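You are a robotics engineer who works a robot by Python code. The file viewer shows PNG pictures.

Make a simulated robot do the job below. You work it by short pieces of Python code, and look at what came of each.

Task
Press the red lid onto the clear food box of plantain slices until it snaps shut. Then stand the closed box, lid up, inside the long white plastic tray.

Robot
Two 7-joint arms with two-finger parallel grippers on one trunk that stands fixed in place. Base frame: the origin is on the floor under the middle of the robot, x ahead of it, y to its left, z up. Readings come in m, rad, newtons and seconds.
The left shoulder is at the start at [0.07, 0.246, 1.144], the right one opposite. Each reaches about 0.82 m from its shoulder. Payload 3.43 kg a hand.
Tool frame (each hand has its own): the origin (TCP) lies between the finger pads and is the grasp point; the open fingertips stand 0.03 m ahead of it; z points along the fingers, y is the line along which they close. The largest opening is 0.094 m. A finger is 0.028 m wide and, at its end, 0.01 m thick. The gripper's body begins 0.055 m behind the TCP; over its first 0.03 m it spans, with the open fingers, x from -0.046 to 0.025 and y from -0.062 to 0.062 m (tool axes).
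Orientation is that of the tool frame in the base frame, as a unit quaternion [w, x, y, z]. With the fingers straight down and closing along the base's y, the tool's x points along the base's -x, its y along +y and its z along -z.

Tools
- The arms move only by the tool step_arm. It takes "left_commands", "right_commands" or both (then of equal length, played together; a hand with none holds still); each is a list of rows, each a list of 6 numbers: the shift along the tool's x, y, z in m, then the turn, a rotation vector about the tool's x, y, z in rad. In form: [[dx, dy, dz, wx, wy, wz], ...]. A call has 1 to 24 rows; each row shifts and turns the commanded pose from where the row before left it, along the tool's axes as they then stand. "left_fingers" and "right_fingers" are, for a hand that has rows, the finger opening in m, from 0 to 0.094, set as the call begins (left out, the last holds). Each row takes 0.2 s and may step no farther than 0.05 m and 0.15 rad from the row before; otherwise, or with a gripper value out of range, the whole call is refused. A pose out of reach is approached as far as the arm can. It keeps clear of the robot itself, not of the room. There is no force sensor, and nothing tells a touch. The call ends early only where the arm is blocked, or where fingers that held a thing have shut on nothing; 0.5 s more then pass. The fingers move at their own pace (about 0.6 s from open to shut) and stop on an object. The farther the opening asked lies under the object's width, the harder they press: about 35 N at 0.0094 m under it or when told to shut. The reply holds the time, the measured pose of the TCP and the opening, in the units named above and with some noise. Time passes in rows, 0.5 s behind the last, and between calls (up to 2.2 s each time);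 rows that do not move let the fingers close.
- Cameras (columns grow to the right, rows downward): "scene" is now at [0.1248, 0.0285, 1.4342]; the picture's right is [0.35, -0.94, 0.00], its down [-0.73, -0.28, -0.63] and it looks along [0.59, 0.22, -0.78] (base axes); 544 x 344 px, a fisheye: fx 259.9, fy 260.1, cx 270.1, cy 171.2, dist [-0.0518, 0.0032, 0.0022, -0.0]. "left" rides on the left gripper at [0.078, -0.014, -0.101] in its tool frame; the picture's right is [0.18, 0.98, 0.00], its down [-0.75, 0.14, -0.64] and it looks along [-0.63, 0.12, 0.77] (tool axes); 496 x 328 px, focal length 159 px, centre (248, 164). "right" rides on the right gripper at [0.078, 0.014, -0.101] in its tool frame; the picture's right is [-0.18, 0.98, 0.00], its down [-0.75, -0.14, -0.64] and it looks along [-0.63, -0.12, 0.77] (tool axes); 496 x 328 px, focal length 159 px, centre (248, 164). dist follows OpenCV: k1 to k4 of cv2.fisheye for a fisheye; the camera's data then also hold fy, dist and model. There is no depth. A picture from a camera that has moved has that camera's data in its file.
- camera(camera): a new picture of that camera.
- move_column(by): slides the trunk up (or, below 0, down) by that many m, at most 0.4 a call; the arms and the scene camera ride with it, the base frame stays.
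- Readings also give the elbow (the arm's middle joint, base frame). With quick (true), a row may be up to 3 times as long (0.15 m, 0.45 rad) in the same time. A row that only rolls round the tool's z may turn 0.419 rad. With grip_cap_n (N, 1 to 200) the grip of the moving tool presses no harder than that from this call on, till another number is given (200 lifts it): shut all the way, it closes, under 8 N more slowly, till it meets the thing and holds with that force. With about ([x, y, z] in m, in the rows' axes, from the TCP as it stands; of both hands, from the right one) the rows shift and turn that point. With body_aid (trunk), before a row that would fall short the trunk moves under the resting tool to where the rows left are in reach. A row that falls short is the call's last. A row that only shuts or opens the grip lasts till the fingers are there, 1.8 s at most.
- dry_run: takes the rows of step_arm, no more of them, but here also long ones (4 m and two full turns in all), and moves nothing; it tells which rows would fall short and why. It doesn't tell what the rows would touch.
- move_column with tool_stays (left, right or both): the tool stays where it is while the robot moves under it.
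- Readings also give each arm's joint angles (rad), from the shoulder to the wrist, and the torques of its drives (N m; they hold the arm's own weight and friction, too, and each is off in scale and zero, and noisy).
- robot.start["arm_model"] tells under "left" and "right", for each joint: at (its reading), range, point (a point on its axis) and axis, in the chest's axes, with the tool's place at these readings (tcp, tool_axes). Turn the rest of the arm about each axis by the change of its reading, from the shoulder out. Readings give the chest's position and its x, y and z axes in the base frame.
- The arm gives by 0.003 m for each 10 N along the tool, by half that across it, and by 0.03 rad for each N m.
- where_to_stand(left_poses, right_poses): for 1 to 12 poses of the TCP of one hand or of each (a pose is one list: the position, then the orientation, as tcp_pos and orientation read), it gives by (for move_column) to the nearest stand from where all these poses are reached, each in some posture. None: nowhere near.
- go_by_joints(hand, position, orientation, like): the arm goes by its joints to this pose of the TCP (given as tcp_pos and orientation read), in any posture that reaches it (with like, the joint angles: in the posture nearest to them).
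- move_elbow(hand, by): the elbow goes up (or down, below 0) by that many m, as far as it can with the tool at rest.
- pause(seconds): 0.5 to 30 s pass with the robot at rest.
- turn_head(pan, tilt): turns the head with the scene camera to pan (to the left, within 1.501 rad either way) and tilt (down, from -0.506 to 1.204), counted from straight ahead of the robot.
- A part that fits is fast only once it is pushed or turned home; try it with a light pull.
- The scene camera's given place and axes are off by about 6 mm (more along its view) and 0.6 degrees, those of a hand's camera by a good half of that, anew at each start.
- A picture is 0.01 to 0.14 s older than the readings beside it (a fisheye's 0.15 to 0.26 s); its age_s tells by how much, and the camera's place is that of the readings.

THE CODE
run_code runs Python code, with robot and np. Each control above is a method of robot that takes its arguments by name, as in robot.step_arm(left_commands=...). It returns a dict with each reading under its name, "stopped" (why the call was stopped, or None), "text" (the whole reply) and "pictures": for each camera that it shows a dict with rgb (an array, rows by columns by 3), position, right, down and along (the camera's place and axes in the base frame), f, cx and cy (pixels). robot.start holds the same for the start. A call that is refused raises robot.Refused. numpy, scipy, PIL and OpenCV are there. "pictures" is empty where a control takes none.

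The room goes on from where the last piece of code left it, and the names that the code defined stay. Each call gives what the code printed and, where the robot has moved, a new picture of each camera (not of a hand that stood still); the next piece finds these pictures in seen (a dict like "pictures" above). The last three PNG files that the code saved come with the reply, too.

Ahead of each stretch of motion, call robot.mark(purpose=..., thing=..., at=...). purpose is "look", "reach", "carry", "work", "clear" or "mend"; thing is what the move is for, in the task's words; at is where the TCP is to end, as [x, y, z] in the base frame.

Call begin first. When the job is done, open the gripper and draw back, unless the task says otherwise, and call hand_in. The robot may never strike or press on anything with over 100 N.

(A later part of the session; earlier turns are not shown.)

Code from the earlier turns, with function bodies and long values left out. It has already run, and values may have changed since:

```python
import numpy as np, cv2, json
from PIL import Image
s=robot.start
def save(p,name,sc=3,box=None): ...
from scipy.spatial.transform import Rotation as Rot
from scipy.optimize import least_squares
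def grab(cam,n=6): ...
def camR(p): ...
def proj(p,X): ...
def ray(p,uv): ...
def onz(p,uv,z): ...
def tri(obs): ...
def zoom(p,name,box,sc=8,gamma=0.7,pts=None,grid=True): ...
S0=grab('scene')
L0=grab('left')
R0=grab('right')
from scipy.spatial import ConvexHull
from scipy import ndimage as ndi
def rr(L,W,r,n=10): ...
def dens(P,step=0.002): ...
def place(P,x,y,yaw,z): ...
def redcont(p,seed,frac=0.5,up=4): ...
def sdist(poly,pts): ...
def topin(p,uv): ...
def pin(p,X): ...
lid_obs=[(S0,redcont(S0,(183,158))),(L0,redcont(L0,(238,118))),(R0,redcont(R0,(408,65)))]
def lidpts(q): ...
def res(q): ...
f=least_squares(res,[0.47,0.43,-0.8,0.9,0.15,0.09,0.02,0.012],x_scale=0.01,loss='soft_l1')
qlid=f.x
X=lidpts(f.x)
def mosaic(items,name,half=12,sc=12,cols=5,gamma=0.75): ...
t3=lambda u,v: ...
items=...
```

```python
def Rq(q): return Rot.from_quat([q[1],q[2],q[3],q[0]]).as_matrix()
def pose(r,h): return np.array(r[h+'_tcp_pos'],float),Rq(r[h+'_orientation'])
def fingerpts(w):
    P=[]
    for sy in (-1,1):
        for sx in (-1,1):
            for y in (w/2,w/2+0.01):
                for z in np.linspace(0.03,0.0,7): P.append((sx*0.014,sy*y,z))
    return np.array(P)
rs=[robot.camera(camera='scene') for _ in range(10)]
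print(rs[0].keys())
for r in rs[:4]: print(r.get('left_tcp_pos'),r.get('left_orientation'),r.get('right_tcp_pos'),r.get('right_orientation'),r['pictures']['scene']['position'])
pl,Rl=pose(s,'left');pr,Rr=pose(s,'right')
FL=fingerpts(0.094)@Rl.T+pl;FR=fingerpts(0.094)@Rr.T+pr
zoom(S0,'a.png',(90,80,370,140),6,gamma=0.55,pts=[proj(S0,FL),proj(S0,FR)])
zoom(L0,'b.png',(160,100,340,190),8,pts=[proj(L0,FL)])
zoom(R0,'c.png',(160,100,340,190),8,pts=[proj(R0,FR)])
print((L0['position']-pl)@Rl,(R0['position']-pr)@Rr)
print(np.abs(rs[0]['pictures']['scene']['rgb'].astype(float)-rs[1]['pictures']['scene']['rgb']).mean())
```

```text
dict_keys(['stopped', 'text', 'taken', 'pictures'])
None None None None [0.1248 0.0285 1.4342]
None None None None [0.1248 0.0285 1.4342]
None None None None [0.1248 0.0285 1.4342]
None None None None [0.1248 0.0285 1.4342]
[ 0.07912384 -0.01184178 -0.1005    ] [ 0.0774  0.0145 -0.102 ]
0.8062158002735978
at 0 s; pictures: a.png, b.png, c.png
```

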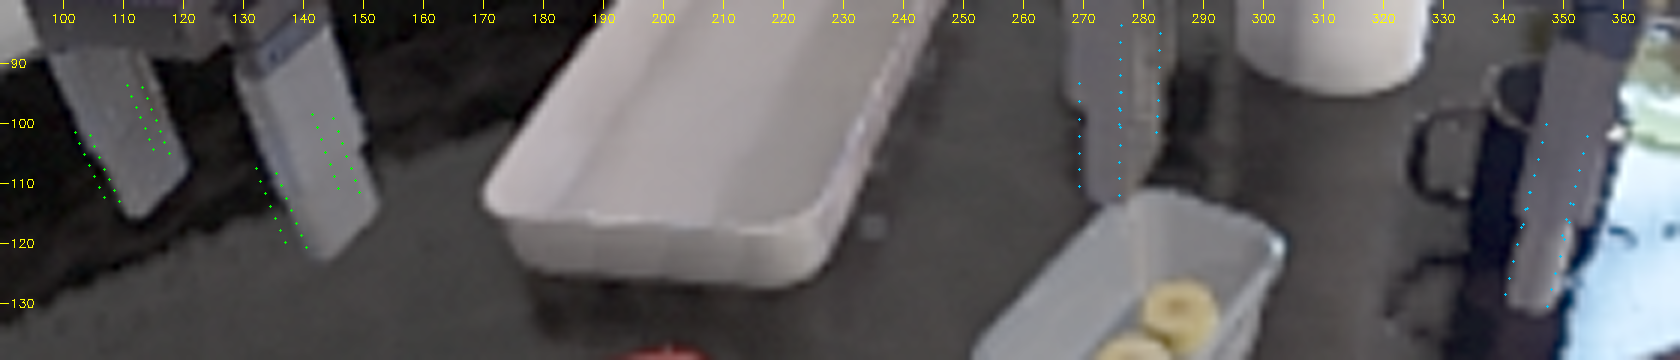

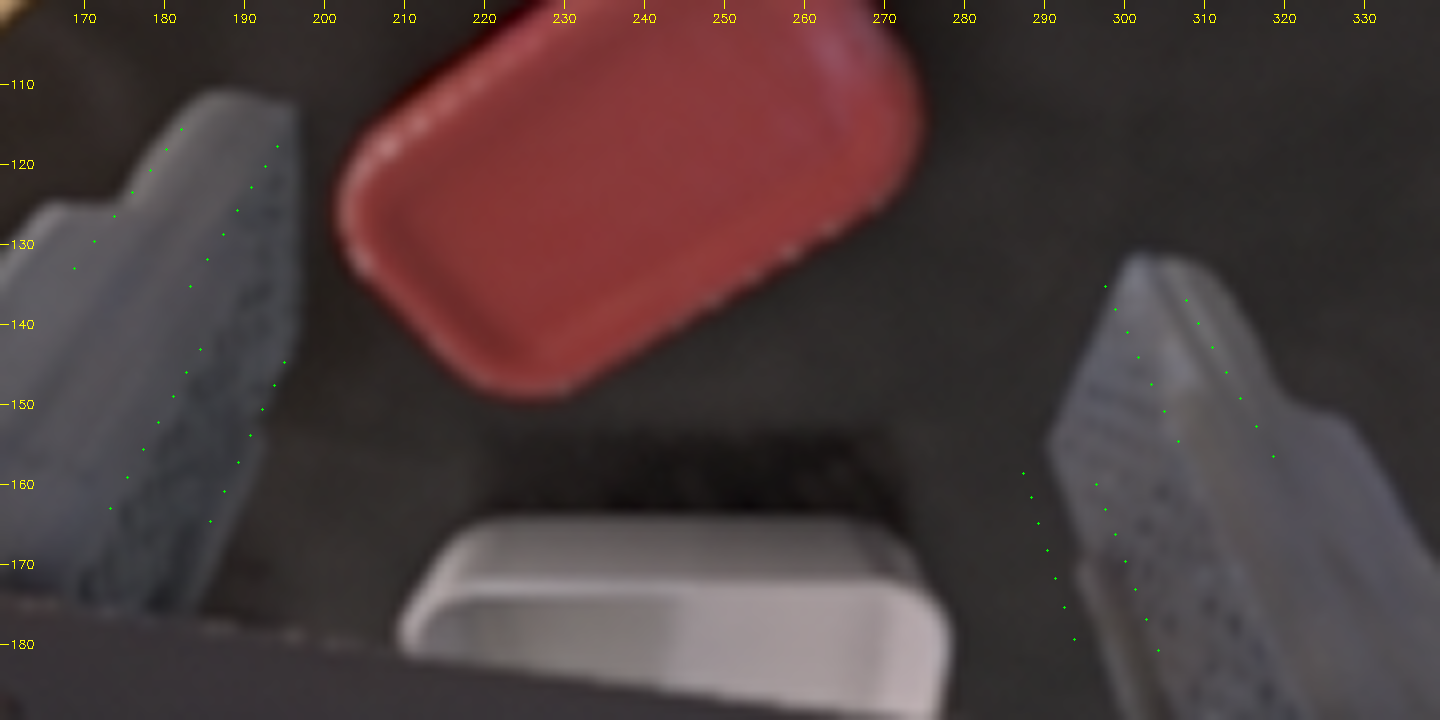

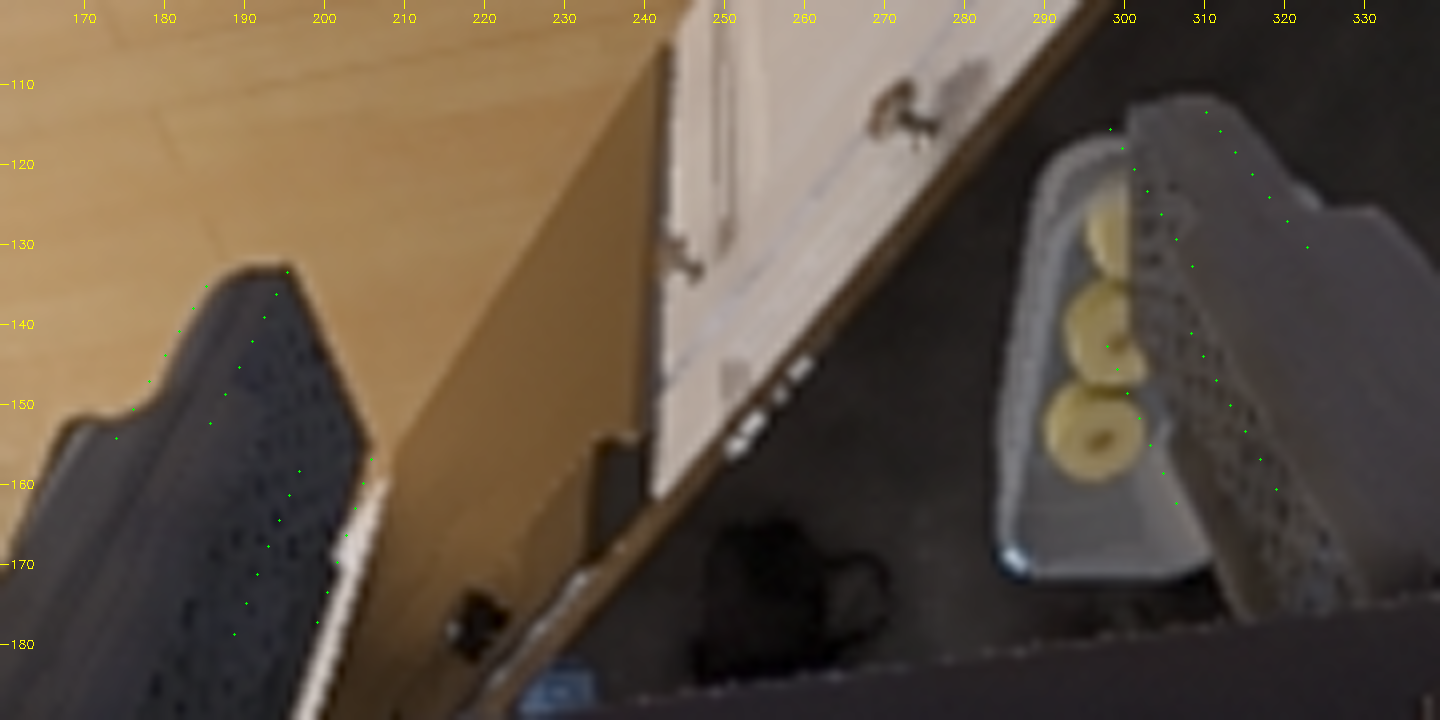

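```python
def corr(p,c):
    q=dict(p);R=camR(p); q['position']=p['position']+R@c[:3]; R2=R@Rot.from_rotvec(c[3:6]).as_matrix()
    q['right'],q['down'],q['along']=R2.T; return q
pairs={'mat1':[('S',(440.3,231.3)),('L',(81.0,117.0))],'mat2':[('S',(479.7,192.8)),('L',(50.8,154.2))],
'knob':[('S',(292.7,187.7)),('R',(270.7,113.0))],'gap':[('S',(242.2,273.8)),('R',(285.2,40.6))],
'dw':[('S',(321.6,240.4)),('R',(242.7,104.6))],'b1':[('S',(267.5,315.7)),('R',(246.3,9.0)),('L',(188.3,3.3))],
'b2':[('S',(308.7,329.3)),('R',(209.3,19.7))],'sl':[('S',(285.7,130.7)),('R',(297,154.5))],'sl2':[('S',(278.1,140.1)),('R',(299.5,142.3))]}
C0={'S':S0,'L':L0,'R':R0}
X0=np.array([tri([(C0[c],uv) for c,uv in o])[0] for o in pairs.values()]);print(np.round(X0,3))
ftip=[('L','l',1,-1,0,(196.8,112.3)),('L','l',-1,-1,0,(197.0,140.5)),('L','l',1,1,0,(300.8,131.0)),('L','l',-1,1,0,(290.2,154.8)),
('R','r',1,-1,0,(195.8,132.5)),('R','r',-1,-1,0,(205.8,155.5)),('R','r',1,1,0,(300.3,112.7)),('R','r',-1,1,0,(300.5,141)),
('S','r',1,1,0,(277,113.5)),('S','r',-1,1,0,(283,103.5)),('S','r',1,-1,0,(341,130.7)),('S','l',1,1,0,(113,116.3)),('S','l',-1,1,0,(121,107.5)),('S','l',1,-1,0.008,(144,123.3)),('S','l',-1,-1,0.008,(152.8,113.8))]
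sigS=np.array([.003,.003,.006,.006,.006,.006]);sigH=np.array([.002,.002,.003,.004,.004,.004])
def res(v,show=False):
    C={'S':corr(S0,v[0:6]),'L':corr(L0,v[6:12]),'R':corr(R0,v[12:18])}
    out=[v[0:6]/sigS,v[6:12]/sigH,v[12:18]/sigH]
    dl,dr,dz,dx=v[18:21],v[21:24],v[24],v[25]; out+=[dl/.0007,dr/.0007,[dz/.001,dx/.0005]]
    q=v[26:34];X=lidpts(q)
    for k,(p,c) in zip('SLR',lid_obs):
        e=sdist(pin(C[k],X),topin(p,c)); out.append(e/0.3/np.sqrt(len(c)/10))
        if show: print(k,e.mean(),e.std())
    for c,h,sx,sy,o,uv in ftip:
        t=np.array([sx*(0.014+dx),sy*(0.047+o),0.03+dz]); P=(pl+dl+Rl@t) if h=='l' else (pr+dr+Rr@t)
        e=proj(C[c],P)[0]-uv; out.append(e/0.6)
        if show: print(c,h,np.round(e,1),end='; ')
    Xs=v[34:].reshape(-1,3)
    for P,(n,o) in zip(Xs,pairs.items()):
        for c,uv in o:
            e=proj(C[c],P)[0]-uv; out.append(e/0.4)
            if show: print(n,c,np.round(e,1),end='; ')
    out.append((Xs[:2,2]-0.005)/0.005)
    return np.concatenate(out)
f=least_squares(res,np.r_[np.zeros(26),qlid,X0.ravel()],x_scale=0.01)
v=f.x;res(v,True);sd=np.sqrt(np.diag(np.linalg.inv(f.jac.T@f.jac)))
np.set_printoptions(precision=4,suppress=True,linewidth=160)
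print();print(v[:18].reshape(3,6));print(v[18:26]);print(v[26:34],sd[26:34]);print(v[34:].reshape(-1,3))
cS,cL,cR=v[0:6],v[6:12],v[12:18];qlid=v[26:34]
Sc,Lc,Rc=corr(S0,cS),corr(L0,cL),corr(R0,cR)
zoom(S0,'a.png',(240,100,315,172),14,gamma=0.7)
```

```text
[[ 1.148 -0.921 -0.045]
 [ 1.654 -1.417 -0.031]
 [ 0.575  0.128  0.791]
 [ 0.429  0.304  0.114]
 [ 0.766 -0.032  0.101]
 [ 0.253  0.099  0.147]
 [ 0.257 -0.115  0.134]
 [ 0.676  0.191  0.918]
 [ 0.628  0.198  0.92 ]]
S -0.12588985829873361 0.1811184307278398
L 0.045741469790120844 0.20309950649338301
R 0.046528934617721576 0.13751903923352354
L l [-0.3  0.3]; L l [ 0.1 -0.1]; L l [0.  0.2]; L l [-0.1  0.3]; R r [-0.3 -0.7]; R r [0.4 0.4]; R r [0.2 0.4]; R r [-0.7  0.1]; S r [0.3 0.7]; S r [0.4 0.3]; S r [-0.6 -0.8]; S l [-0.1 -0.3]; S l [0.1 0.4]; S l [-0.5  0.1]; S l [-0.6  0.5]; mat1 S [-0.1 -0.2]; mat1 L [-0.1 -0.2]; mat2 S [-0.1  0.4]; mat2 L [-0.   0.4]; knob S [0.1 0. ]; knob R [ 0.1 -0. ]; gap S [0.3 0.1]; gap R [ 0.3 -0.1]; dw S [-0.2  0. ]; dw R [-0.3  0.2]; b1 S [ 0. -0.]; b1 R [-0.  -0.1]; b1 L [-0.   0.1]; b2 S [-0.1  0. ]; b2 R [-0.1  0. ]; sl S [0. 0.]; sl R [ 0. -0.]; sl2 S [0.2 0. ]; sl2 R [ 0.2 -0. ]; 
[[-0.0014  0.0008 -0.008   0.0058 -0.0052  0.0065]
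 [-0.0021  0.003   0.0019 -0.0009 -0.0031 -0.0047]
 [-0.0007  0.001   0.0026  0.0013  0.0008  0.0029]]
[-0.0001 -0.0003 -0.0004 -0.0003  0.0006  0.0003  0.0003 -0.    ]
[ 0.4672  0.4216 -0.7837  0.9246  0.1683  0.0997  0.0313  0.0149] [0.0011 0.0009 0.0058 0.0017 0.0008 0.001  0.001  0.0012]
[[ 1.1198 -0.8813  0.0041]
 [ 1.6232 -1.3766  0.0052]
 [ 0.5718  0.1305  0.7988]
 [ 0.4299  0.3113  0.1148]
 [ 0.7565 -0.0245  0.1262]
 [ 0.2554  0.1031  0.1789]
 [ 0.2564 -0.1088  0.1315]
 [ 0.6608  0.1881  0.9369]
 [ 0.619   0.1963  0.9337]]
at 0 s; pictures: a.png
```

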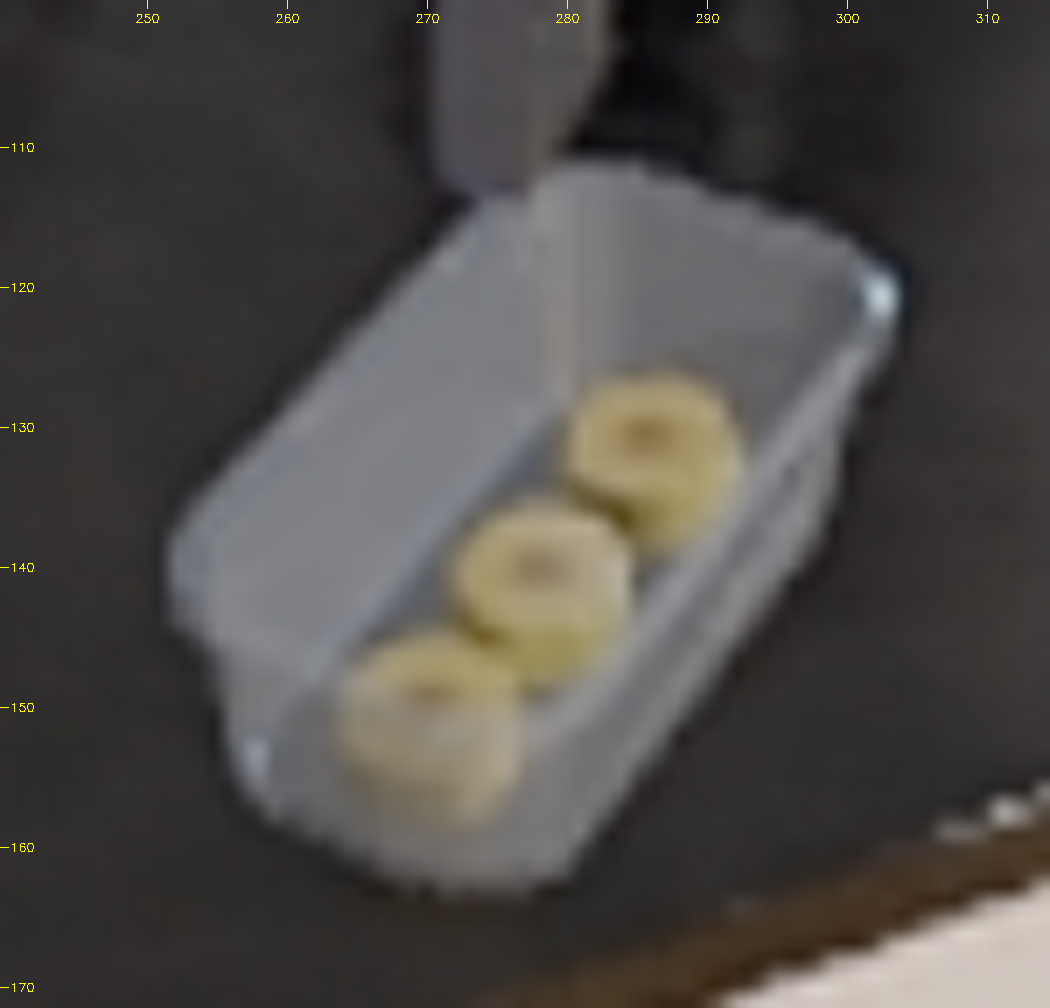

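```python
def snap(p,poly,step=1.5,rad=2.0,sign=1,chan=None):
    # refine a polyline to the strongest luminance edge; sign=+1: brighter on the right-hand normal
    g=np.asarray(p['rgb'],float)@(np.array([.3,.59,.11]) if chan is None else np.array(chan,float)); out=[]
    poly=np.array(poly,float)
    for a,b in zip(poly[:-1],poly[1:]):
        l=np.linalg.norm(b-a);t=(b-a)/l;n=np.array([-t[1],t[0]])
        for u in np.arange(step/2,l,step):
            c=a+t*u; ss=np.linspace(-rad-.5,rad+.5,int(rad*20)+11)
            pr_=np.mean([ndi.map_coordinates(g,[(c+t*o)[1]+ss*n[1],(c+t*o)[0]+ss*n[0]],order=3,prefilter=False) for o in(-.5,0,.5)],0)
            d=(pr_[10:]-pr_[:-10]); d=np.abs(d) if sign==0 else d*sign
            i=np.argmax(d)
            if 0<i<len(d)-1: out.append(c+n*ss[5+i])
    return np.array(out)
rimS=np.vstack([snap(S0,[(253,144),(251.5,140),(252.5,136.5),(273,115)]),snap(S0,[(280,111),(285,111.3),(299,116),(302.5,118.5),(303.5,121.5),(301.5,126)])])
botS=snap(S0,[(297.5,139),(281,161),(277,163.3),(269,163),(259,158),(256,154)])
rimR=snap(R0,[(310,170.5),(305,171.7),(288,171.7),(284.5,169),(284,160),(286,140),(289,125)])
rimL=snap(L0,[(124.5,165),(121.5,143),(122,139),(126,136.3)])
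botL=snap(L0,[(139,131),(143,129.3),(148,129.6),(156,132)])
def boxrim(q): 
    x,y,yaw,zt,L,W,r,t=q[:8];P=rr(L,W,r);return np.vstack([place(P,x,y,yaw,zt),place(P,x,y,yaw,zt-t)])
def boxbody(q):
    x,y,yaw,zt,L,W,r,t,zc,Lb,Wb,rb=q;return np.vstack([place(rr(Lb,Wb,rb),x,y,yaw,zc+.002),place(rr(L-.012,W-.012,r-.005),x,y,yaw,zt-t)])
def res(q):
    X=boxrim(q);B=boxbody(q)
    return np.concatenate([sdist(pin(p,X),topin(p,c))/.3 for p,c in((Sc,rimS),(Rc,rimR),(Lc,rimL))]+[sdist(pin(p,B),topin(p,c))/.3 for p,c in((Sc,botS),(Lc,botL))]+[[(q[8]-.921)/.002,(q[7]-.005)/.001]])
f=least_squares(res,[0.62,0.196,-0.19,0.98,0.16,0.093,0.025,0.005,0.92,0.135,0.07,0.02],x_scale=0.01,loss='soft_l1')
qbox=f.x;print(qbox,np.degrees(qbox[2]),f.fun.std()*.3)
zoom(S0,'a.png',(240,100,315,172),12,pts=[np.vstack([rimS,botS]),proj(Sc,boxrim(qbox)),proj(Sc,boxbody(qbox))])
trS=snap(S0,[(173,115),(170.3,112),(171.5,108),(204,64.5),(207,61.5),(213,60.3),(244,60.5),(250,62),(251.3,65)])
trS2=np.array([(180,115.7),(190,116.2),(200,116.8),(212,117.7),(220,117.2),(226,113.5),(232,101.5),(240,85),(246,73)])
tbS=snap(S0,[(227,123),(223,126.3),(218,127.3),(183,125.3),(177,123)])
trR=snap(R0,[(446,115.7),(451,116.7),(453,120),(451,126),(421,196),(416,202),(408,205),(398,206.5)])
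trR2=np.array([(366.3,155),(366.7,147),(370,141.3),(378,137.3),(400,130.7),(425,123),(440,117.5)])
trL=np.vstack([snap(L0,[(210,181),(209.5,179),(211,175.5)]),snap(L0,[(275,174),(278,178),(278.3,182),(277,189)])])
trL2=np.array([(220,173),(240,172.7),(265,172.5)])
tbL=snap(L0,[(217,165.5),(223,164),(264,164),(270,165.5)])
def res(q):
    x,y,yaw,zt,L,W,r,zc,Lb,Wb,rb=q
    X=place(rr(L,W,r),x,y,yaw,zt);X2=place(rr(L-.003,W-.003,r),x,y,yaw,zt);B=place(rr(Lb,Wb,rb),x,y,yaw,zc+.001)
    return np.concatenate([sdist(pin(p,X),topin(p,c))/.3 for p,c in((Sc,trS),(Rc,trR),(Lc,trL))]+[sdist(pin(p,X2),topin(p,c))/.3 for p,c in((Sc,trS2),(Rc,trR2),(Lc,trL2))]+[sdist(pin(p,B),topin(p,c))/.3 for p,c in((Sc,tbS),(Lc,tbL))]+[[(zc-.921)/.002]])
f=least_squares(res,[0.76,0.5,0.1,0.97,0.35,0.18,0.03,0.92,0.33,0.16,0.02],x_scale=0.01,loss='soft_l1')
qtray=f.x;print(qtray,np.degrees(qtray[2]),f.fun.std()*.3)
def ortho(p,z,xr=(0.25,1.1),yr=(-0.15,0.8),res=0.001):
    xs=np.arange(xr[1],xr[0],-res);ys=np.arange(yr[1],yr[0],-res)
    Y,X=np.meshgrid(ys,xs);uv=proj(p,np.c_[X.ravel(),Y.ravel(),np.full(X.size,z)]).reshape(*X.shape,2).astype('float32')
    a=(np.clip(np.asarray(p['rgb'],float)/255,0,1)**.65*255).astype('uint8')
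    im=cv2.remap(a,uv[...,0],uv[...,1],cv2.INTER_CUBIC)
    return im,(lambda P:np.c_[(yr[1]-P[:,1])/res,(xr[1]-P[:,0])/res])
im,tf=ortho(Sc,0.922)
x,y,yaw,zt,L,W,r=qtray[:7]
for P in (boxrim(qbox)[:40],lidpts(qlid)[:40],place(rr(L,W,r),x,y,yaw,zt)): cv2.polylines(im,[np.round(tf(P)).astype('int32')],True,(0,255,0),1)
for gx in np.arange(.3,1.1,.1):
    for gy in np.arange(-.1,.8,.1):
        u,w=tf(np.array([[gx,gy]]))[0].astype(int);cv2.circle(im,(int(u),int(w)),2,(255,255,0),-1);cv2.putText(im,f'{gx:.1f},{gy:.1f}',(int(u)+3,int(w)-3),0,.35,(255,255,0))
Image.fromarray(im).save('b.png')
```

```text
[ 0.6191  0.1957 -0.1679  0.9731  0.163   0.0918  0.0277  0.0177  0.9202  0.1528  0.0757  0.0266] -9.618373032257164 0.42944919409197996
[0.7879 0.4988 0.2051 0.9663 0.3819 0.1995 0.0327 0.9234 0.3717 0.1882 0.0343] 11.750353799962783 0.3058584803972691
at 0 s; pictures: a.png, b.png
```

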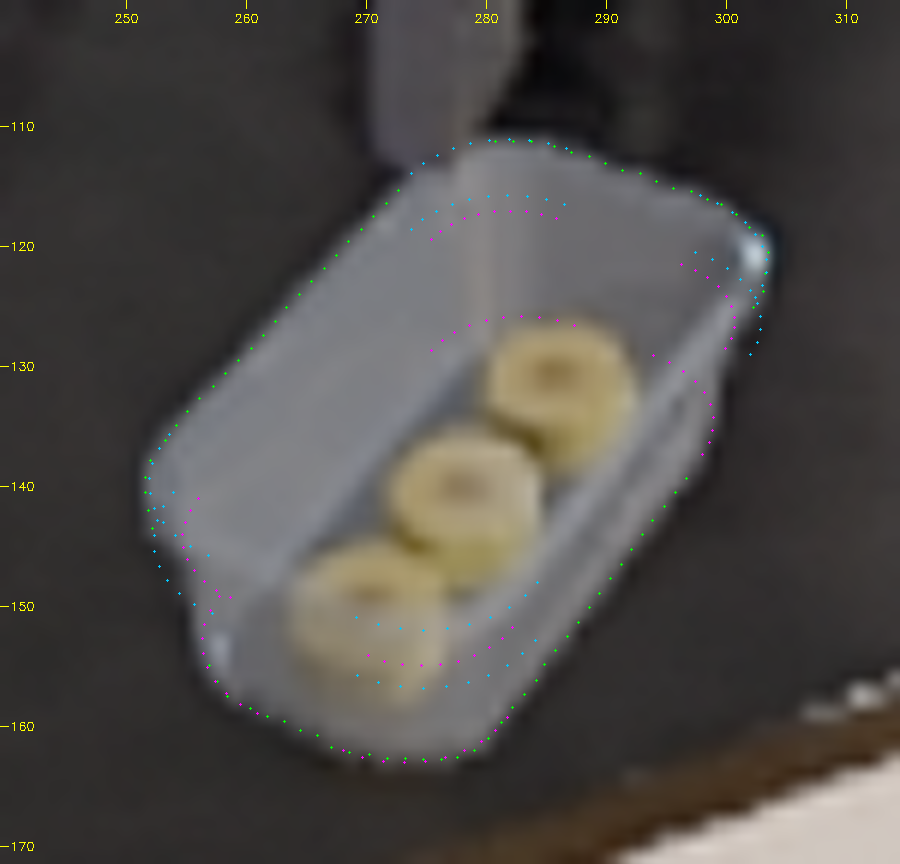

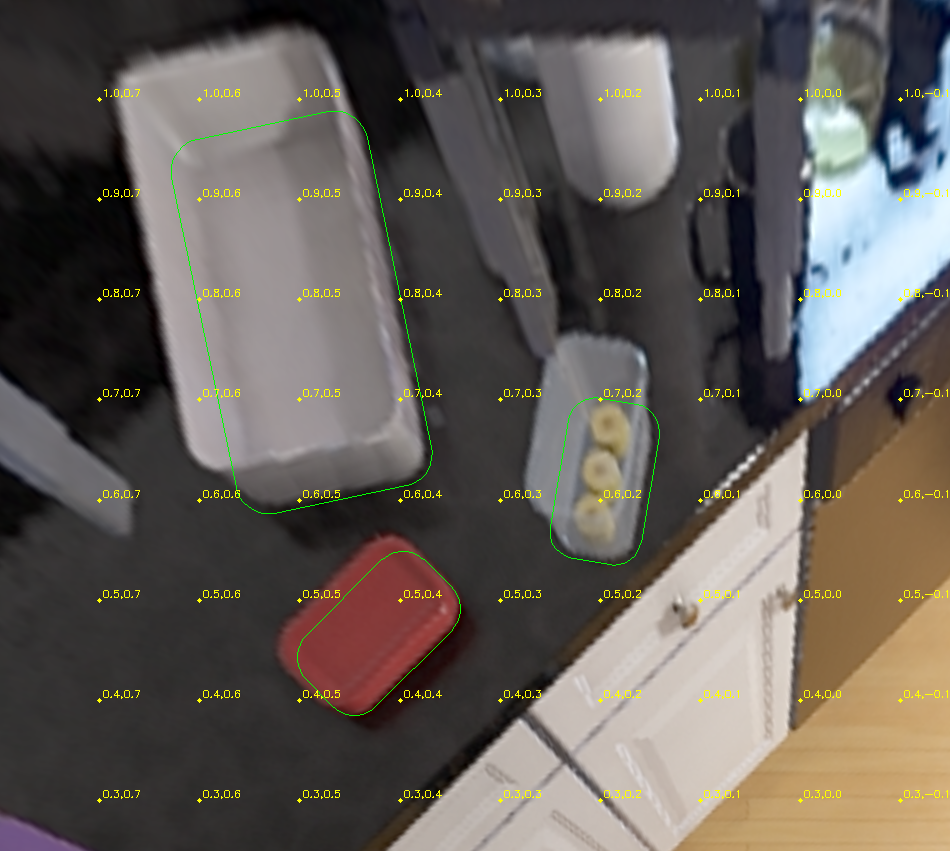

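```python
def Rtool(az,tilt=0.0,flip=False):
    # az: heading of the thing's long axis; tilt: fingers lean forward from straight down; tool x toward +heading unless flip
    a=np.array([np.cos(az),np.sin(az),0]);up=np.array([0,0,1.])
    z=-up*np.cos(tilt)+a*np.sin(tilt);x=a*np.cos(tilt)+up*np.sin(tilt)
    if flip:x=-x
    return np.c_[x,np.cross(z,x),z]
def quat(R):
    q=Rot.from_matrix(R).as_quat();return [float(q[3]),float(q[0]),float(q[1]),float(q[2])]
def rows_of(p0,R0_,poses):
    rows=[];p,R=p0,R0_
    for p2,R2 in poses:
        rows.append([float(x) for x in np.r_[R.T@(p2-p),Rot.from_matrix(R.T@R2).as_rotvec()]]);p,R=p2,R2
    return rows
def fk(h,q,chest=np.array([0.0008,0.0002,1.1438])):
    m=s['arm_model'][h];R=np.eye(3);t=np.zeros(3);pts=[]
    for i in range(7):
        pt=np.array(m['point'][i]);ax=np.array(m['axis'][i]);pts.append(R@pt+t+chest)
        Ri=Rot.from_rotvec(ax/np.linalg.norm(ax)*(q[i]-m['at'][i])).as_matrix()
        t=t+R@(pt-Ri@pt);R=R@Ri
    return R@np.array(m['tcp'])+t+chest,R@np.array(m['tool_axes']).T,np.array(pts)
hd=lambda az:np.array([np.cos(az),np.sin(az),0])
Z=np.array([0,0,1.])
azl,azb,azt=qlid[2],qbox[2],qtray[2]
cl=np.array([qlid[0],qlid[1],0.922]);cb=np.array([qbox[0],qbox[1],0.922]);ct=np.array([qtray[0],qtray[1],0.922])
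tb=np.radians(65)
route=[(cl-0.10*hd(azl)+0.10*Z,Rtool(azl)),(cl-0.08*hd(azl)+0.032*Z,Rtool(azl)),(cl-0.08*hd(azl)+0.11*Z,Rtool(azl)),
(cb-0.08*hd(azb)+0.11*Z,Rtool(azb)),(cb-0.08*hd(azb)+0.075*Z,Rtool(azb)),(cb-0.08*hd(azb)+0.11*Z,Rtool(azb)),(cb+0.11*Z,Rtool(azb)),(cb+0.075*Z,Rtool(azb)),(cb+0.11*Z,Rtool(azb))]
rb=[(cb-0.14*hd(azb)+0.06*Z,Rtool(azb,tb)),(cb-0.08*hd(azb)+0.028*Z,Rtool(azb,tb)),(cb-0.08*hd(azb)+0.10*Z,Rtool(azb,tb)),(ct-0.02*hd(azt)+0.10*Z,Rtool(azt,tb)),(ct-0.02*hd(azt)+0.03*Z,Rtool(azt,tb))]
ra=[(cb-0.08*hd(azb)+0.075*Z,Rtool(azb)),(cb-0.08*hd(azb)+0.14*Z,Rtool(azb)),(ct-0.155*hd(azt)+0.14*Z,Rtool(azt)),(ct-0.155*hd(azt)+0.075*Z,Rtool(azt))]
for rt in (route+rb,route+ra):
    r=robot.dry_run(left_commands=rows_of(pl,Rl,rt));print(r['text']);print({k:v for k,v in r.items() if k!='text'})
```

```text
left hand would fall short: row 4, 5, 6, 7, 8, 9, 10 (row 4: the arm would meet the robot's body; short by 0.224 m and 0.471 rad; another posture of the arm reaches the last pose; with body_aid the robot looks for a place from which the rows are in reach)
{'stopped': None, 'left hand would fall short': "row 4, 5, 6, 7, 8, 9, 10 (row 4: the arm would meet the robot's body; short by 0.224 m and 0.471 rad; another posture of the arm reaches the last pose; with body_aid the robot looks for a place from which the rows are in reach)", 'pictures': {}}
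left hand would fall short: row 4, 5, 6, 7, 8, 9, 10, 11, 12, 13 (row 4: the arm would meet the robot's body; short by 0.224 m and 0.471 rad; another posture of the arm reaches the last pose; with body_aid the robot looks for a place from which the rows are in reach)
{'stopped': None, 'left hand would fall short': "row 4, 5, 6, 7, 8, 9, 10, 11, 12, 13 (row 4: the arm would meet the robot's body; short by 0.224 m and 0.471 rad; another posture of the arm reaches the last pose; with body_aid the robot looks for a place from which the rows are in reach)", 'pictures': {}}
at 0 s; pictures: scene
```

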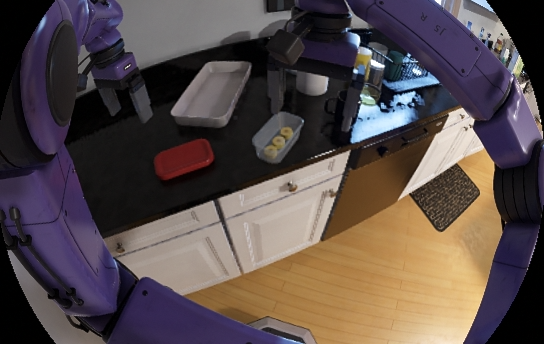

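```python
Rr1=Rtool(np.radians(62),np.radians(55),True);pr1=np.array([0.555,0.04,1.035])
for rt in (route+rb,route+ra):
    r=robot.dry_run(left_commands=rows_of(pl,Rl,rt),right_commands=rows_of(pr,Rr,[(pr1,Rr1)]*len(rt)));print(r['text'])
def handcam(h,p,R):
    P0,(p0,R0_)=(Lc,(pl,Rl)) if h=='left' else (Rc,(pr,Rr))
    q=dict(P0);D=R@R0_.T;q['position']=p+D@(P0['position']-p0)
    for k in('right','down','along'):q[k]=D@P0[k]
    return q
c=handcam('right',pr1,Rr1);uv=proj(c,np.vstack([boxrim(qbox),boxbody(qbox)]));print(c['position'],uv.min(0),uv.max(0))
print(proj(c,ct+0.05*Z),proj(c,cl))
for back,h in((0.10,0.10),(0.085,0.12),(0.06,0.12),(0.03,0.15)):
    c=handcam('left',cl-back*hd(azl)+h*Z,Rtool(azl));uv=proj(c,lidpts(qlid));print(back,h,uv.min(0),uv.max(0))
```

```text
left hand would fall short: row 4, 5, 6, 7, 8, 9, 10 (row 4: the arm would meet the robot's body; short by 0.224 m and 0.471 rad; another posture of the arm reaches the last pose; with body_aid the robot looks for a place from which the rows are in reach)
right hand would fall short: row 1, 2, 3, 4, 5, 6, 7, 8, 9, 10, 11, 12, 13, 14 (row 1: joint 7 at its end (1 is at the shoulder); short by 0.009 m and 0.052 rad; another posture of the arm reaches the last pose; with body_aid the robot looks for a place from which the rows are in reach)
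left hand would fall short: row 4, 5, 6, 7, 8, 9, 10, 11, 12, 13 (row 4: the arm would meet the robot's body; short by 0.224 m and 0.471 rad; another posture of the arm reaches the last pose; with body_aid the robot looks for a place from which the rows are in reach)
right hand would fall short: row 1, 2, 3, 4, 5, 6, 7, 8, 9, 10, 11, 12, 13 (row 1: joint 7 at its end (1 is at the shoulder); short by 0.009 m and 0.052 rad; another posture of the arm reaches the last pose; with body_aid the robot looks for a place from which the rows are in reach)
[ 0.4843 -0.0646  1.0311] [213.9176  66.0021] [310.6458 126.8318]
[[261.4514 134.1829]] [[359.2152  87.7122]]
0.1 0.1 [ 206.7069 -290.4038] [386.8792 104.1182]
0.085 0.12 [ 210.0882 -174.8154] [351.8873 110.0641]
0.06 0.12 [209.4114 -99.6063] [333.4051 127.3393]
0.03 0.15 [212.6662 -24.0045] [307.5102 135.0951]
at 0 s; pictures: scene
```

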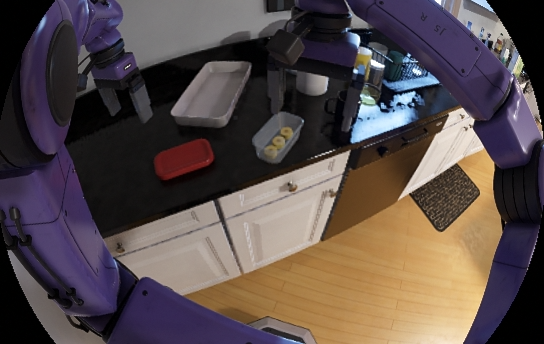

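```python
def swivel(h,pts):
    S_,E,W=pts[1],pts[3],pts[5];u=(W-S_)/np.linalg.norm(W-S_);v=Z-u*(u@Z);v/=np.linalg.norm(v);w=np.cross(v,u)*(1 if h=='left' else -1)
    return np.arctan2((E-S_)@w,(E-S_)@v)
def ik(h,p,R,sw,q0,chest=np.array([0.0008,0.0002,1.1438])):
    def r(q):
        a,b,pts=fk(h,q,chest);d=swivel(h,pts)-sw
        return np.r_[(a-p)*5,Rot.from_matrix(b@R.T).as_rotvec(),0.3*np.arctan2(np.sin(d),np.cos(d))]
    f=least_squares(r,q0,method='lm');return f.x,np.abs(f.fun).max()
ql0=np.array(s['left_joint angles']);qr0=np.array(s['right_joint angles'])
print(np.degrees(swivel('left',fk('left',ql0)[2])),np.degrees(swivel('right',fk('right',qr0)[2])))
keys=[route[0],route[1],route[3],route[4],route[7],rb[0],rb[1],rb[4]]
for sw in (0,25,45,65):
    q=ql0.copy();print('sw',sw)
    pp,RR=pl,Rl;sw0=swivel('left',fk('left',ql0)[2])
    for p,R in keys:
        for t in np.linspace(.25,1,4):
            q,e=ik('left',pp+(p-pp)*t,RR@Rot.from_rotvec(Rot.from_matrix(RR.T@R).as_rotvec()*t).as_matrix(),sw0+(np.radians(sw)-sw0)*t,q)
        pp,RR,sw0=p,R,np.radians(sw)
        print(np.round(p,2),np.round(q,2),round(e,4),np.round(fk('left',q)[2][3],2))
```

```text
-21.724428910547 76.72104469241698
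sw 0
[0.4  0.49 1.02] [ 2.84  0.22 -0.61  1.9   0.27 -1.02  1.99] 0.0 [0.18 0.33 1.4 ]
[0.41 0.48 0.95] [ 2.69  0.29 -0.53  1.91  0.22 -0.82  1.97] 0.0 [0.21 0.34 1.38]
[0.54 0.21 1.03] [ 2.61 -0.04  0.07  1.6   0.32 -1.17  3.37] 0.0 [0.24 0.23 1.38]
[0.54 0.21 1.  ] [ 2.55 -0.04  0.07  1.63  0.29 -1.07  3.34] 0.0 [0.26 0.23 1.37]
[0.62 0.2  1.  ] [ 2.28 -0.07  0.06  1.18  0.36 -1.3   3.43] 0.0 [0.31 0.22 1.31]
[0.48 0.22 0.98] [ 2.67  0.   -0.01  2.51 -0.5   1.15  2.86] 0.0 [0.23 0.25 1.39]
[0.54 0.21 0.95] [ 2.47 -0.02  0.02  2.27 -0.45  1.09  2.88] 0.0 [0.27 0.24 1.35]
[0.77 0.49 0.95] [ 1.92  0.36 -0.13  0.96 -0.77  0.29  3.68] 0.0 [0.33 0.35 1.21]
sw 25
[0.4  0.49 1.02] [ 3.05  0.54 -0.47  1.9  -0.22 -1.13  2.42] 0.0 [0.12 0.41 1.38]
[0.41 0.48 0.95] [ 2.88  0.63 -0.39  1.91 -0.37 -0.95  2.47] 0.0 [0.16 0.42 1.36]
[0.54 0.21 1.03] [ 2.54  0.28  0.36  1.6  -0.14 -1.26  3.73] 0.0 [0.25 0.32 1.36]
[0.54 0.21 1.  ] [ 2.48  0.28  0.35  1.63 -0.21 -1.17  3.72] 0.0 [0.27 0.32 1.35]
[0.62 0.2  1.  ] [ 2.22  0.18  0.42  1.18 -0.09 -1.37  3.69] 0.0 [0.32 0.29 1.3 ]
[0.48 0.22 0.98] [ 2.66  0.43  0.06  2.51 -2.97 -1.07  6.14] 0.0 [0.22 0.37 1.36]
[0.54 0.21 0.95] [ 2.43  0.4   0.16  2.27 -2.97 -1.03  6.13] 0.0 [0.27 0.35 1.33]
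[0.77 0.49 0.95] [ 1.9   0.58  0.26  0.96 -3.37 -0.18  6.1 ] 0.0 [0.31 0.4  1.2 ]
sw 45
[0.4  0.49 1.02] [ 3.21  0.82 -0.39  1.9  -0.5  -1.34  2.72] 0.0 [0.09 0.46 1.34]
[0.41 0.48 0.95] [ 3.02  0.91 -0.32  1.91 -0.67 -1.18  2.77] 0.0 [0.12 0.48 1.31]
[0.54 0.21 1.03] [ 2.4   0.52  0.64  1.6  -0.42 -1.44  4.  ] 0.0 [0.26 0.37 1.32]
[0.54 0.21 1.  ] [ 2.34  0.52  0.63  1.63 -0.5  -1.36  3.99] 0.0 [0.27 0.38 1.31]
[0.62 0.2  1.  ] [ 2.11  0.35  0.73  1.18 -0.39 -1.51  3.9 ] 0.0 [0.32 0.33 1.27]
[0.48 0.22 0.98] [ 2.61  0.78  0.14  2.51 -2.9  -1.04  5.73] 0.0 [0.2  0.45 1.31]
[0.54 0.21 0.95] [ 2.34  0.72  0.32  2.27 -2.92 -1.01  5.74] 0.0 [0.25 0.43 1.28]
[0.77 0.49 0.95] [ 1.81  0.73  0.62  0.96 -2.73 -0.19  5.14] 0.0 [0.3  0.43 1.17]
sw 65
[0.4  0.49 1.02] [ 3.4   1.1  -0.37  1.9  -0.67 -1.63  2.98] 0.0 [0.07 0.51 1.27]
[0.41 0.48 0.95] [ 3.21  1.2  -0.3   1.91 -0.85 -1.48  3.  ] 0.0 [0.09 0.52 1.24]
[0.54 0.21 1.03] [ 2.16  0.7   1.01  1.6  -0.62 -1.69  4.23] 0.0 [0.28 0.41 1.26]
[0.54 0.21 1.  ] [ 2.1   0.71  0.99  1.63 -0.7  -1.61  4.21] 0.0 [0.28 0.42 1.25]
[0.62 0.2  1.  ] [ 1.93  0.48  1.08  1.18 -0.63 -1.7   4.08] 0.0 [0.33 0.36 1.23]
[0.48 0.22 0.98] [ 2.49  1.12  0.29  2.51 -2.81 -1.05  5.34] 0.0 [0.18 0.5  1.23]
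[0.54 0.21 0.95] [ 2.11  1.02  0.61  2.27 -2.85 -1.    5.35] 0.0 [0.23 0.48 1.21]
[0.77 0.49 0.95] [ 1.63  0.85  1.06  0.96 -2.38 -0.28  4.51] 0.0 [0.28 0.45 1.14]
at 0 s; pictures: none, as the robot has not moved
```

```python
F=np.diag([-1.,-1,1])
rt=[(p,R@F) for p,R in route+ra]
print(robot.dry_run(left_commands=rows_of(pl,Rl,rt))['text'])
for az,ti in((62,55),(55,55),(50,50),(45,45),(40,55)):
    for P in ([0.555,0.04,1.035],[0.56,0.02,1.05]):
        print(az,ti,P,robot.dry_run(right_commands=rows_of(pr,Rr,[(np.array(P),Rtool(np.radians(az),np.radians(ti),True))]))['text'])
for back,h in((0.12,0.10),(0.10,0.10),(0.085,0.12),(0.06,0.12),(0.03,0.15)):
    c=handcam('left',cl-back*hd(azl)+h*Z,Rtool(azl,0,True));uv=proj(c,lidpts(qlid));print(back,h,uv.min(0),uv.max(0))
```

```text
every row is in reach
62 55 [0.555, 0.04, 1.035] right hand would fall short: row 1 (row 1: joint 7 at its end (1 is at the shoulder); short by 0.008 m and 0.052 rad; another posture of the arm reaches the last pose; with body_aid the robot looks for a place from which the rows are in reach)
62 55 [0.56, 0.02, 1.05] right hand would fall short: row 1 (row 1: joint 7 at its end (1 is at the shoulder); short by 0.023 m and 0.14 rad; another posture of the arm reaches the last pose; with body_aid the robot looks for a place from which the rows are in reach)
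55 55 [0.555, 0.04, 1.035] every row is in reach
55 55 [0.56, 0.02, 1.05] every row is in reach
50 50 [0.555, 0.04, 1.035] every row is in reach
50 50 [0.56, 0.02, 1.05] every row is in reach
45 45 [0.555, 0.04, 1.035] every row is in reach
45 45 [0.56, 0.02, 1.05] every row is in reach
40 55 [0.555, 0.04, 1.035] every row is in reach
40 55 [0.56, 0.02, 1.05] every row is in reach
0.12 0.1 [204.3609 131.3215] [273.6121 212.009 ]
0.1 0.1 [204.4779 117.8623] [277.7859 206.2269]
0.085 0.12 [206.9611 101.1712] [279.0667 193.2206]
0.06 0.12 [207.265   81.0908] [284.951  184.7534]
0.03 0.15 [211.158   49.7837] [288.5506 162.4539]
at 0 s; pictures: scene
```

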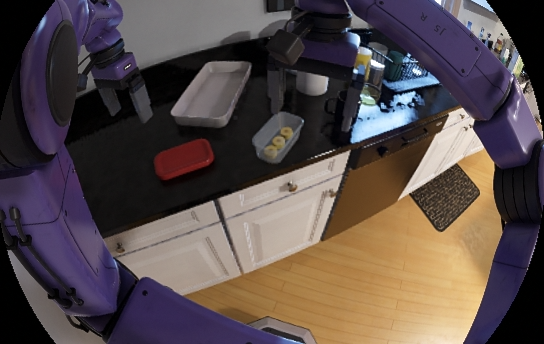

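```python
from scipy.interpolate import PchipInterpolator
cmd={'left':(pl+v[18:21],np.diag([-1.,1,-1])),'right':(pr.copy(),np.diag([-1.,1,-1]))}
log=[]
def plan(h,way,speed=0.12,wspeed=0.45,n=None):
    p0,R0_=cmd[h];K=np.array([np.r_[p0,0,0,0]]+[np.r_[p,Rot.from_matrix(R0_.T@R).as_rotvec()] for p,R in way])
    d=np.diff(K,axis=0);T=np.r_[0,np.cumsum(np.maximum(np.linalg.norm(d[:,:3],axis=1)/speed,np.linalg.norm(d[:,3:],axis=1)/wspeed)+1e-6)]
    n=n or int(np.clip(np.ceil(T[-1]/0.2),2,24));u=np.arange(1,n+1)/n;u=0.25*u+0.75*(3*u**2-2*u**3)
    Q=PchipInterpolator(T,K)(u*T[-1]);return [(k[:3],R0_@Rot.from_rotvec(k[3:]).as_matrix()) for k in Q]
def report(r,h='left'):
    p,R=pose(r,h);pc,Rc_=cmd[h]
    print('t',r['time'],'stop',r['stopped'],'pos',p,'err mm',np.round((p-pc)*1000,1),'rot err',np.round(Rot.from_matrix(R@Rc_.T).as_rotvec(),4),'w',r[h+'_width'])
    print(' q',r[h+'_joint angles'],'tau',r[h+'_joint torques'],'elbow',r[h+'_elbow'],'chest',r['chest position'])
def go(h,way,fingers=None,speed=0.12,wspeed=0.45,n=None,**kw):
    ps=plan(h,way,speed,wspeed,n);a={h+'_commands':rows_of(*cmd[h],ps)}
    if fingers is not None:a[h+'_fingers']=fingers
    r=robot.step_arm(**a,**kw);cmd[h]=ps[-1];log.append((cmd[h],r));report(r,h)
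    if r['stopped']:print(r['text'])
    return r
Rg=Rtool(azl,0,True)
P=cl-0.078*hd(azl)+0.14*Z
robot.mark(purpose='reach',thing='red lid',at=[float(x) for x in cl-0.082*hd(azl)+0.032*Z])
r=go('left',[(P,Rg)])
L1=grab('left',4);S1=grab('scene',4);cmd1=cmd['left'];r1=r
L1c=corr(L1,cL);print(L1c['position'],handcam('left',*cmd1)['position'])
zoom(L1,'a.png',(185,70,315,200),9,pts=[proj(L1c,lidpts(qlid))])
```

```text
t 2.4 stop None pos [0.4125 0.4776 1.0628] err mm [0.5 0.9 0.8] rot err [-0.0026 -0.0011  0.0015] w 0.0939
 q [2.765, 0.01, -0.689, 1.84, 0.6, -1.196, -1.255] tau [10.74, -5.47, -1.73, -6.76, -0.08, 0.04, -0.03] elbow [0.1978, 0.2707, 1.4053] chest [0.001, 0.0004, 1.144]
[0.3475 0.5195 1.1651] [0.3492 0.5204 1.163 ]
at 2 s; pictures: scene, left, a.png
```

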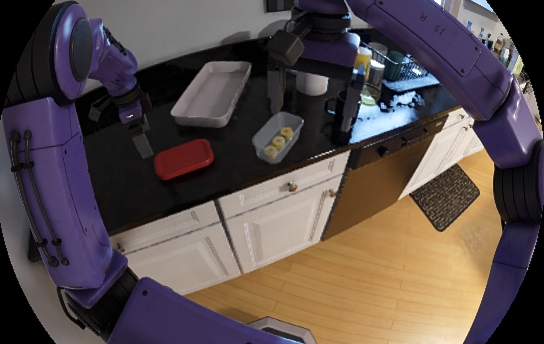

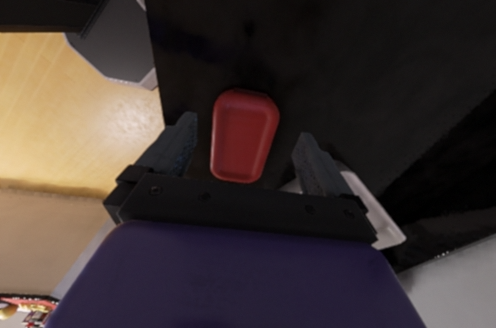

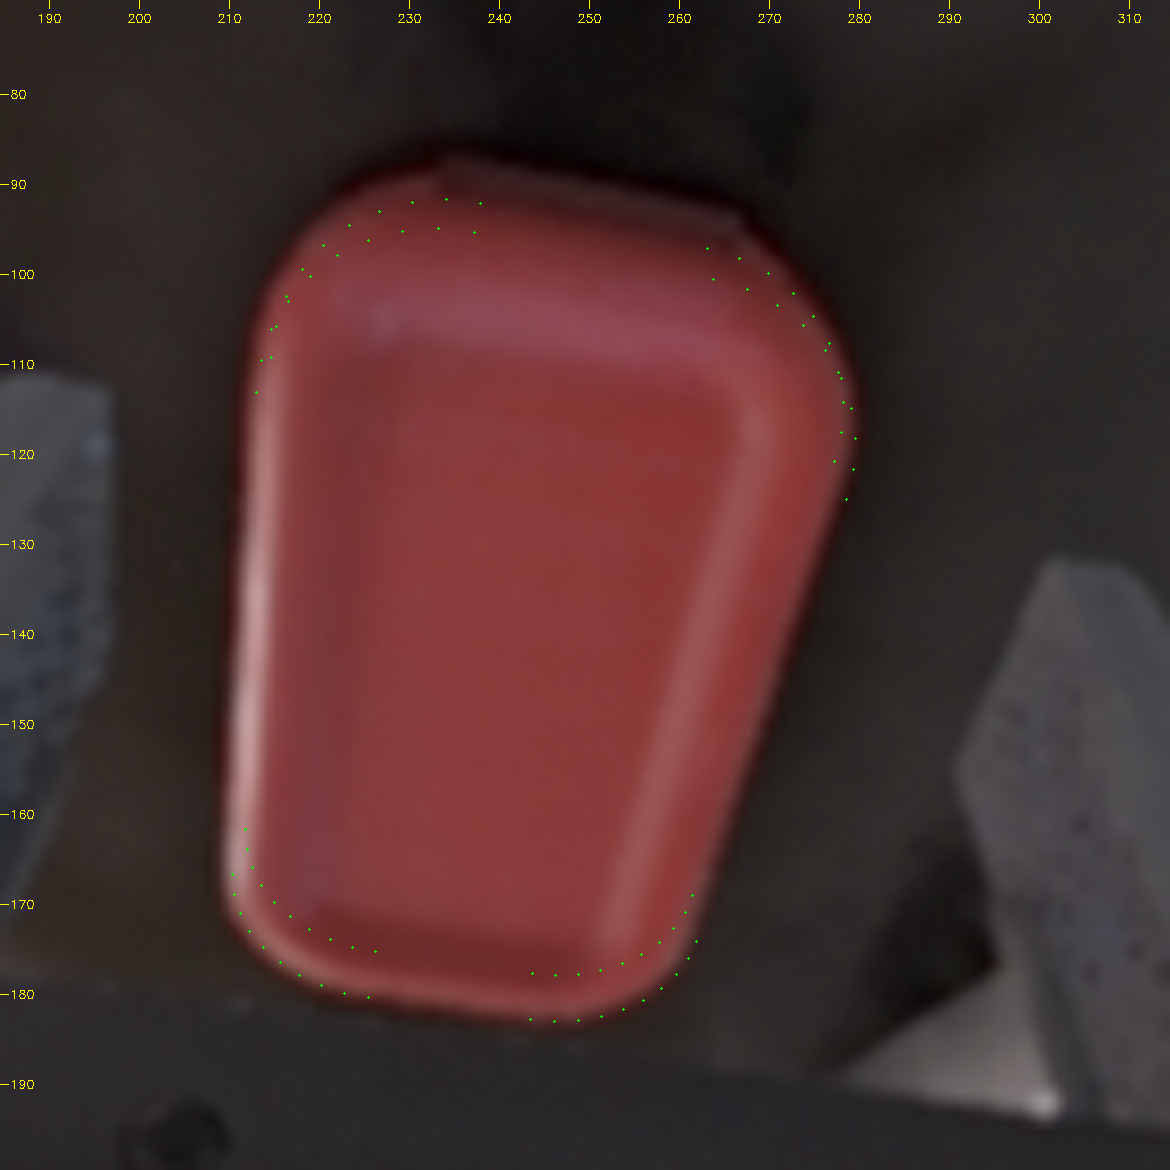

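```python
def rect(p,c,az,z,ar=(-0.11,0.11),br=(-0.07,0.07),res=0.00025,gamma=0.6,gain=1.0,over=None):
    A=np.arange(ar[0],ar[1],res);B=np.arange(br[1],br[0],-res);AA,BB=np.meshgrid(A,B)
    X=place(np.c_[AA.ravel(),BB.ravel()],c[0],c[1],az,z);uv=proj(p,X).reshape(*AA.shape,2).astype('float32')
    a=np.asarray(p['rgb'],'float32');im=cv2.remap(a,uv[...,0],uv[...,1],cv2.INTER_CUBIC)
    im=(np.clip(im*gain/255,0,1)**gamma*255).astype('uint8')
    for g in np.arange(np.ceil(ar[0]*100),ar[1]*100):
        u=int(round((g/100-ar[0])/res));cv2.line(im,(u,0),(u,8),(255,255,0));cv2.putText(im,str(int(g*10)),(u-10,20),0,.35,(255,255,0))
    for g in np.arange(np.ceil(br[0]*100),br[1]*100):
        w=int(round((br[1]-g/100)/res));cv2.line(im,(0,w),(8,w),(255,255,0));cv2.putText(im,str(int(g*10)),(10,w+4),0,.35,(255,255,0))
    if over is not None:
        for a_,b_ in over: cv2.circle(im,(int(round((a_-ar[0])/res)),int(round((br[1]-b_)/res))),1,(0,255,0),-1)
    return im
ov=dens(rr(*qlid[4:7]),0.004)
Image.fromarray(np.vstack([rect(L1c,cl,azl,0.93,gain=1.6,over=ov),rect(Lc,cl,azl,0.93,gain=1.6,over=ov)])).save('a.png')
Image.fromarray(np.vstack([rect(Rc,cl,azl,0.93,gain=1.6,over=ov),rect(corr(S1,cS),cl,azl,0.93,gain=1.6,over=ov)])).save('b.png')
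print(np.round(L1['rgb'][80:112,250]).astype(int).T)
print(np.round(L1['rgb'][135,204:230]).astype(int).T)
print(np.round(L1['rgb'][135,258:284]).astype(int).T)
print(S1['position'],S1['along'],S0['along'])
```

```text
[[  7   6   6   5   5   5   5   3   3   8  20  30  34  35  41  54  64  73  80  86  92  95  99 104 108 112 114 114 113 110 105 104]
 [  5   5   5   4   4   4   3   2   0   1   8  14  14  11  11  15  18  20  23  26  29  30  32  36  40  42  43  44  42  38  33  31]
 [  5   5   4   4   3   4   4   2   0   0   8  14  14  11  10  14  17  20  23  28  32  34  37  41  47  52  53  54  51  45  38  34]]
[[ 19  19  18  18  19  21  31  71 134 171 153 120 106 102  96  94  91  89  89  89  92  96  99 102 104 105]
 [ 14  15  14  14  14  11  10  36  90 122  98  58  39  34  31  30  30  28  28  26  27  28  30  30  31  32]
 [ 12  12  11  11  11   9   9  36  90 122  99  58  40  34  32  32  32  31  30  28  28  29  30  30  31  32]]
[[105 106 108 111 117 123 122 121 118 114 111 107 104 101  95  80  51  24  16  14  15  16  16  17  18  19]
 [ 28  30  31  36  44  52  52  48  44  37  33  30  28  28  29  27  16   6   9  10  12  12  13  14  15  16]
 [ 27  28  30  34  42  50  51  48  43  36  33  30  29  28  29  27  15   6   7   9  11  11  12  13  14  15]]
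[0.125  0.0287 1.4344] [ 0.5883  0.2228 -0.7773] [ 0.5884  0.2231 -0.7772]
at 2 s; pictures: a.png, b.png
```

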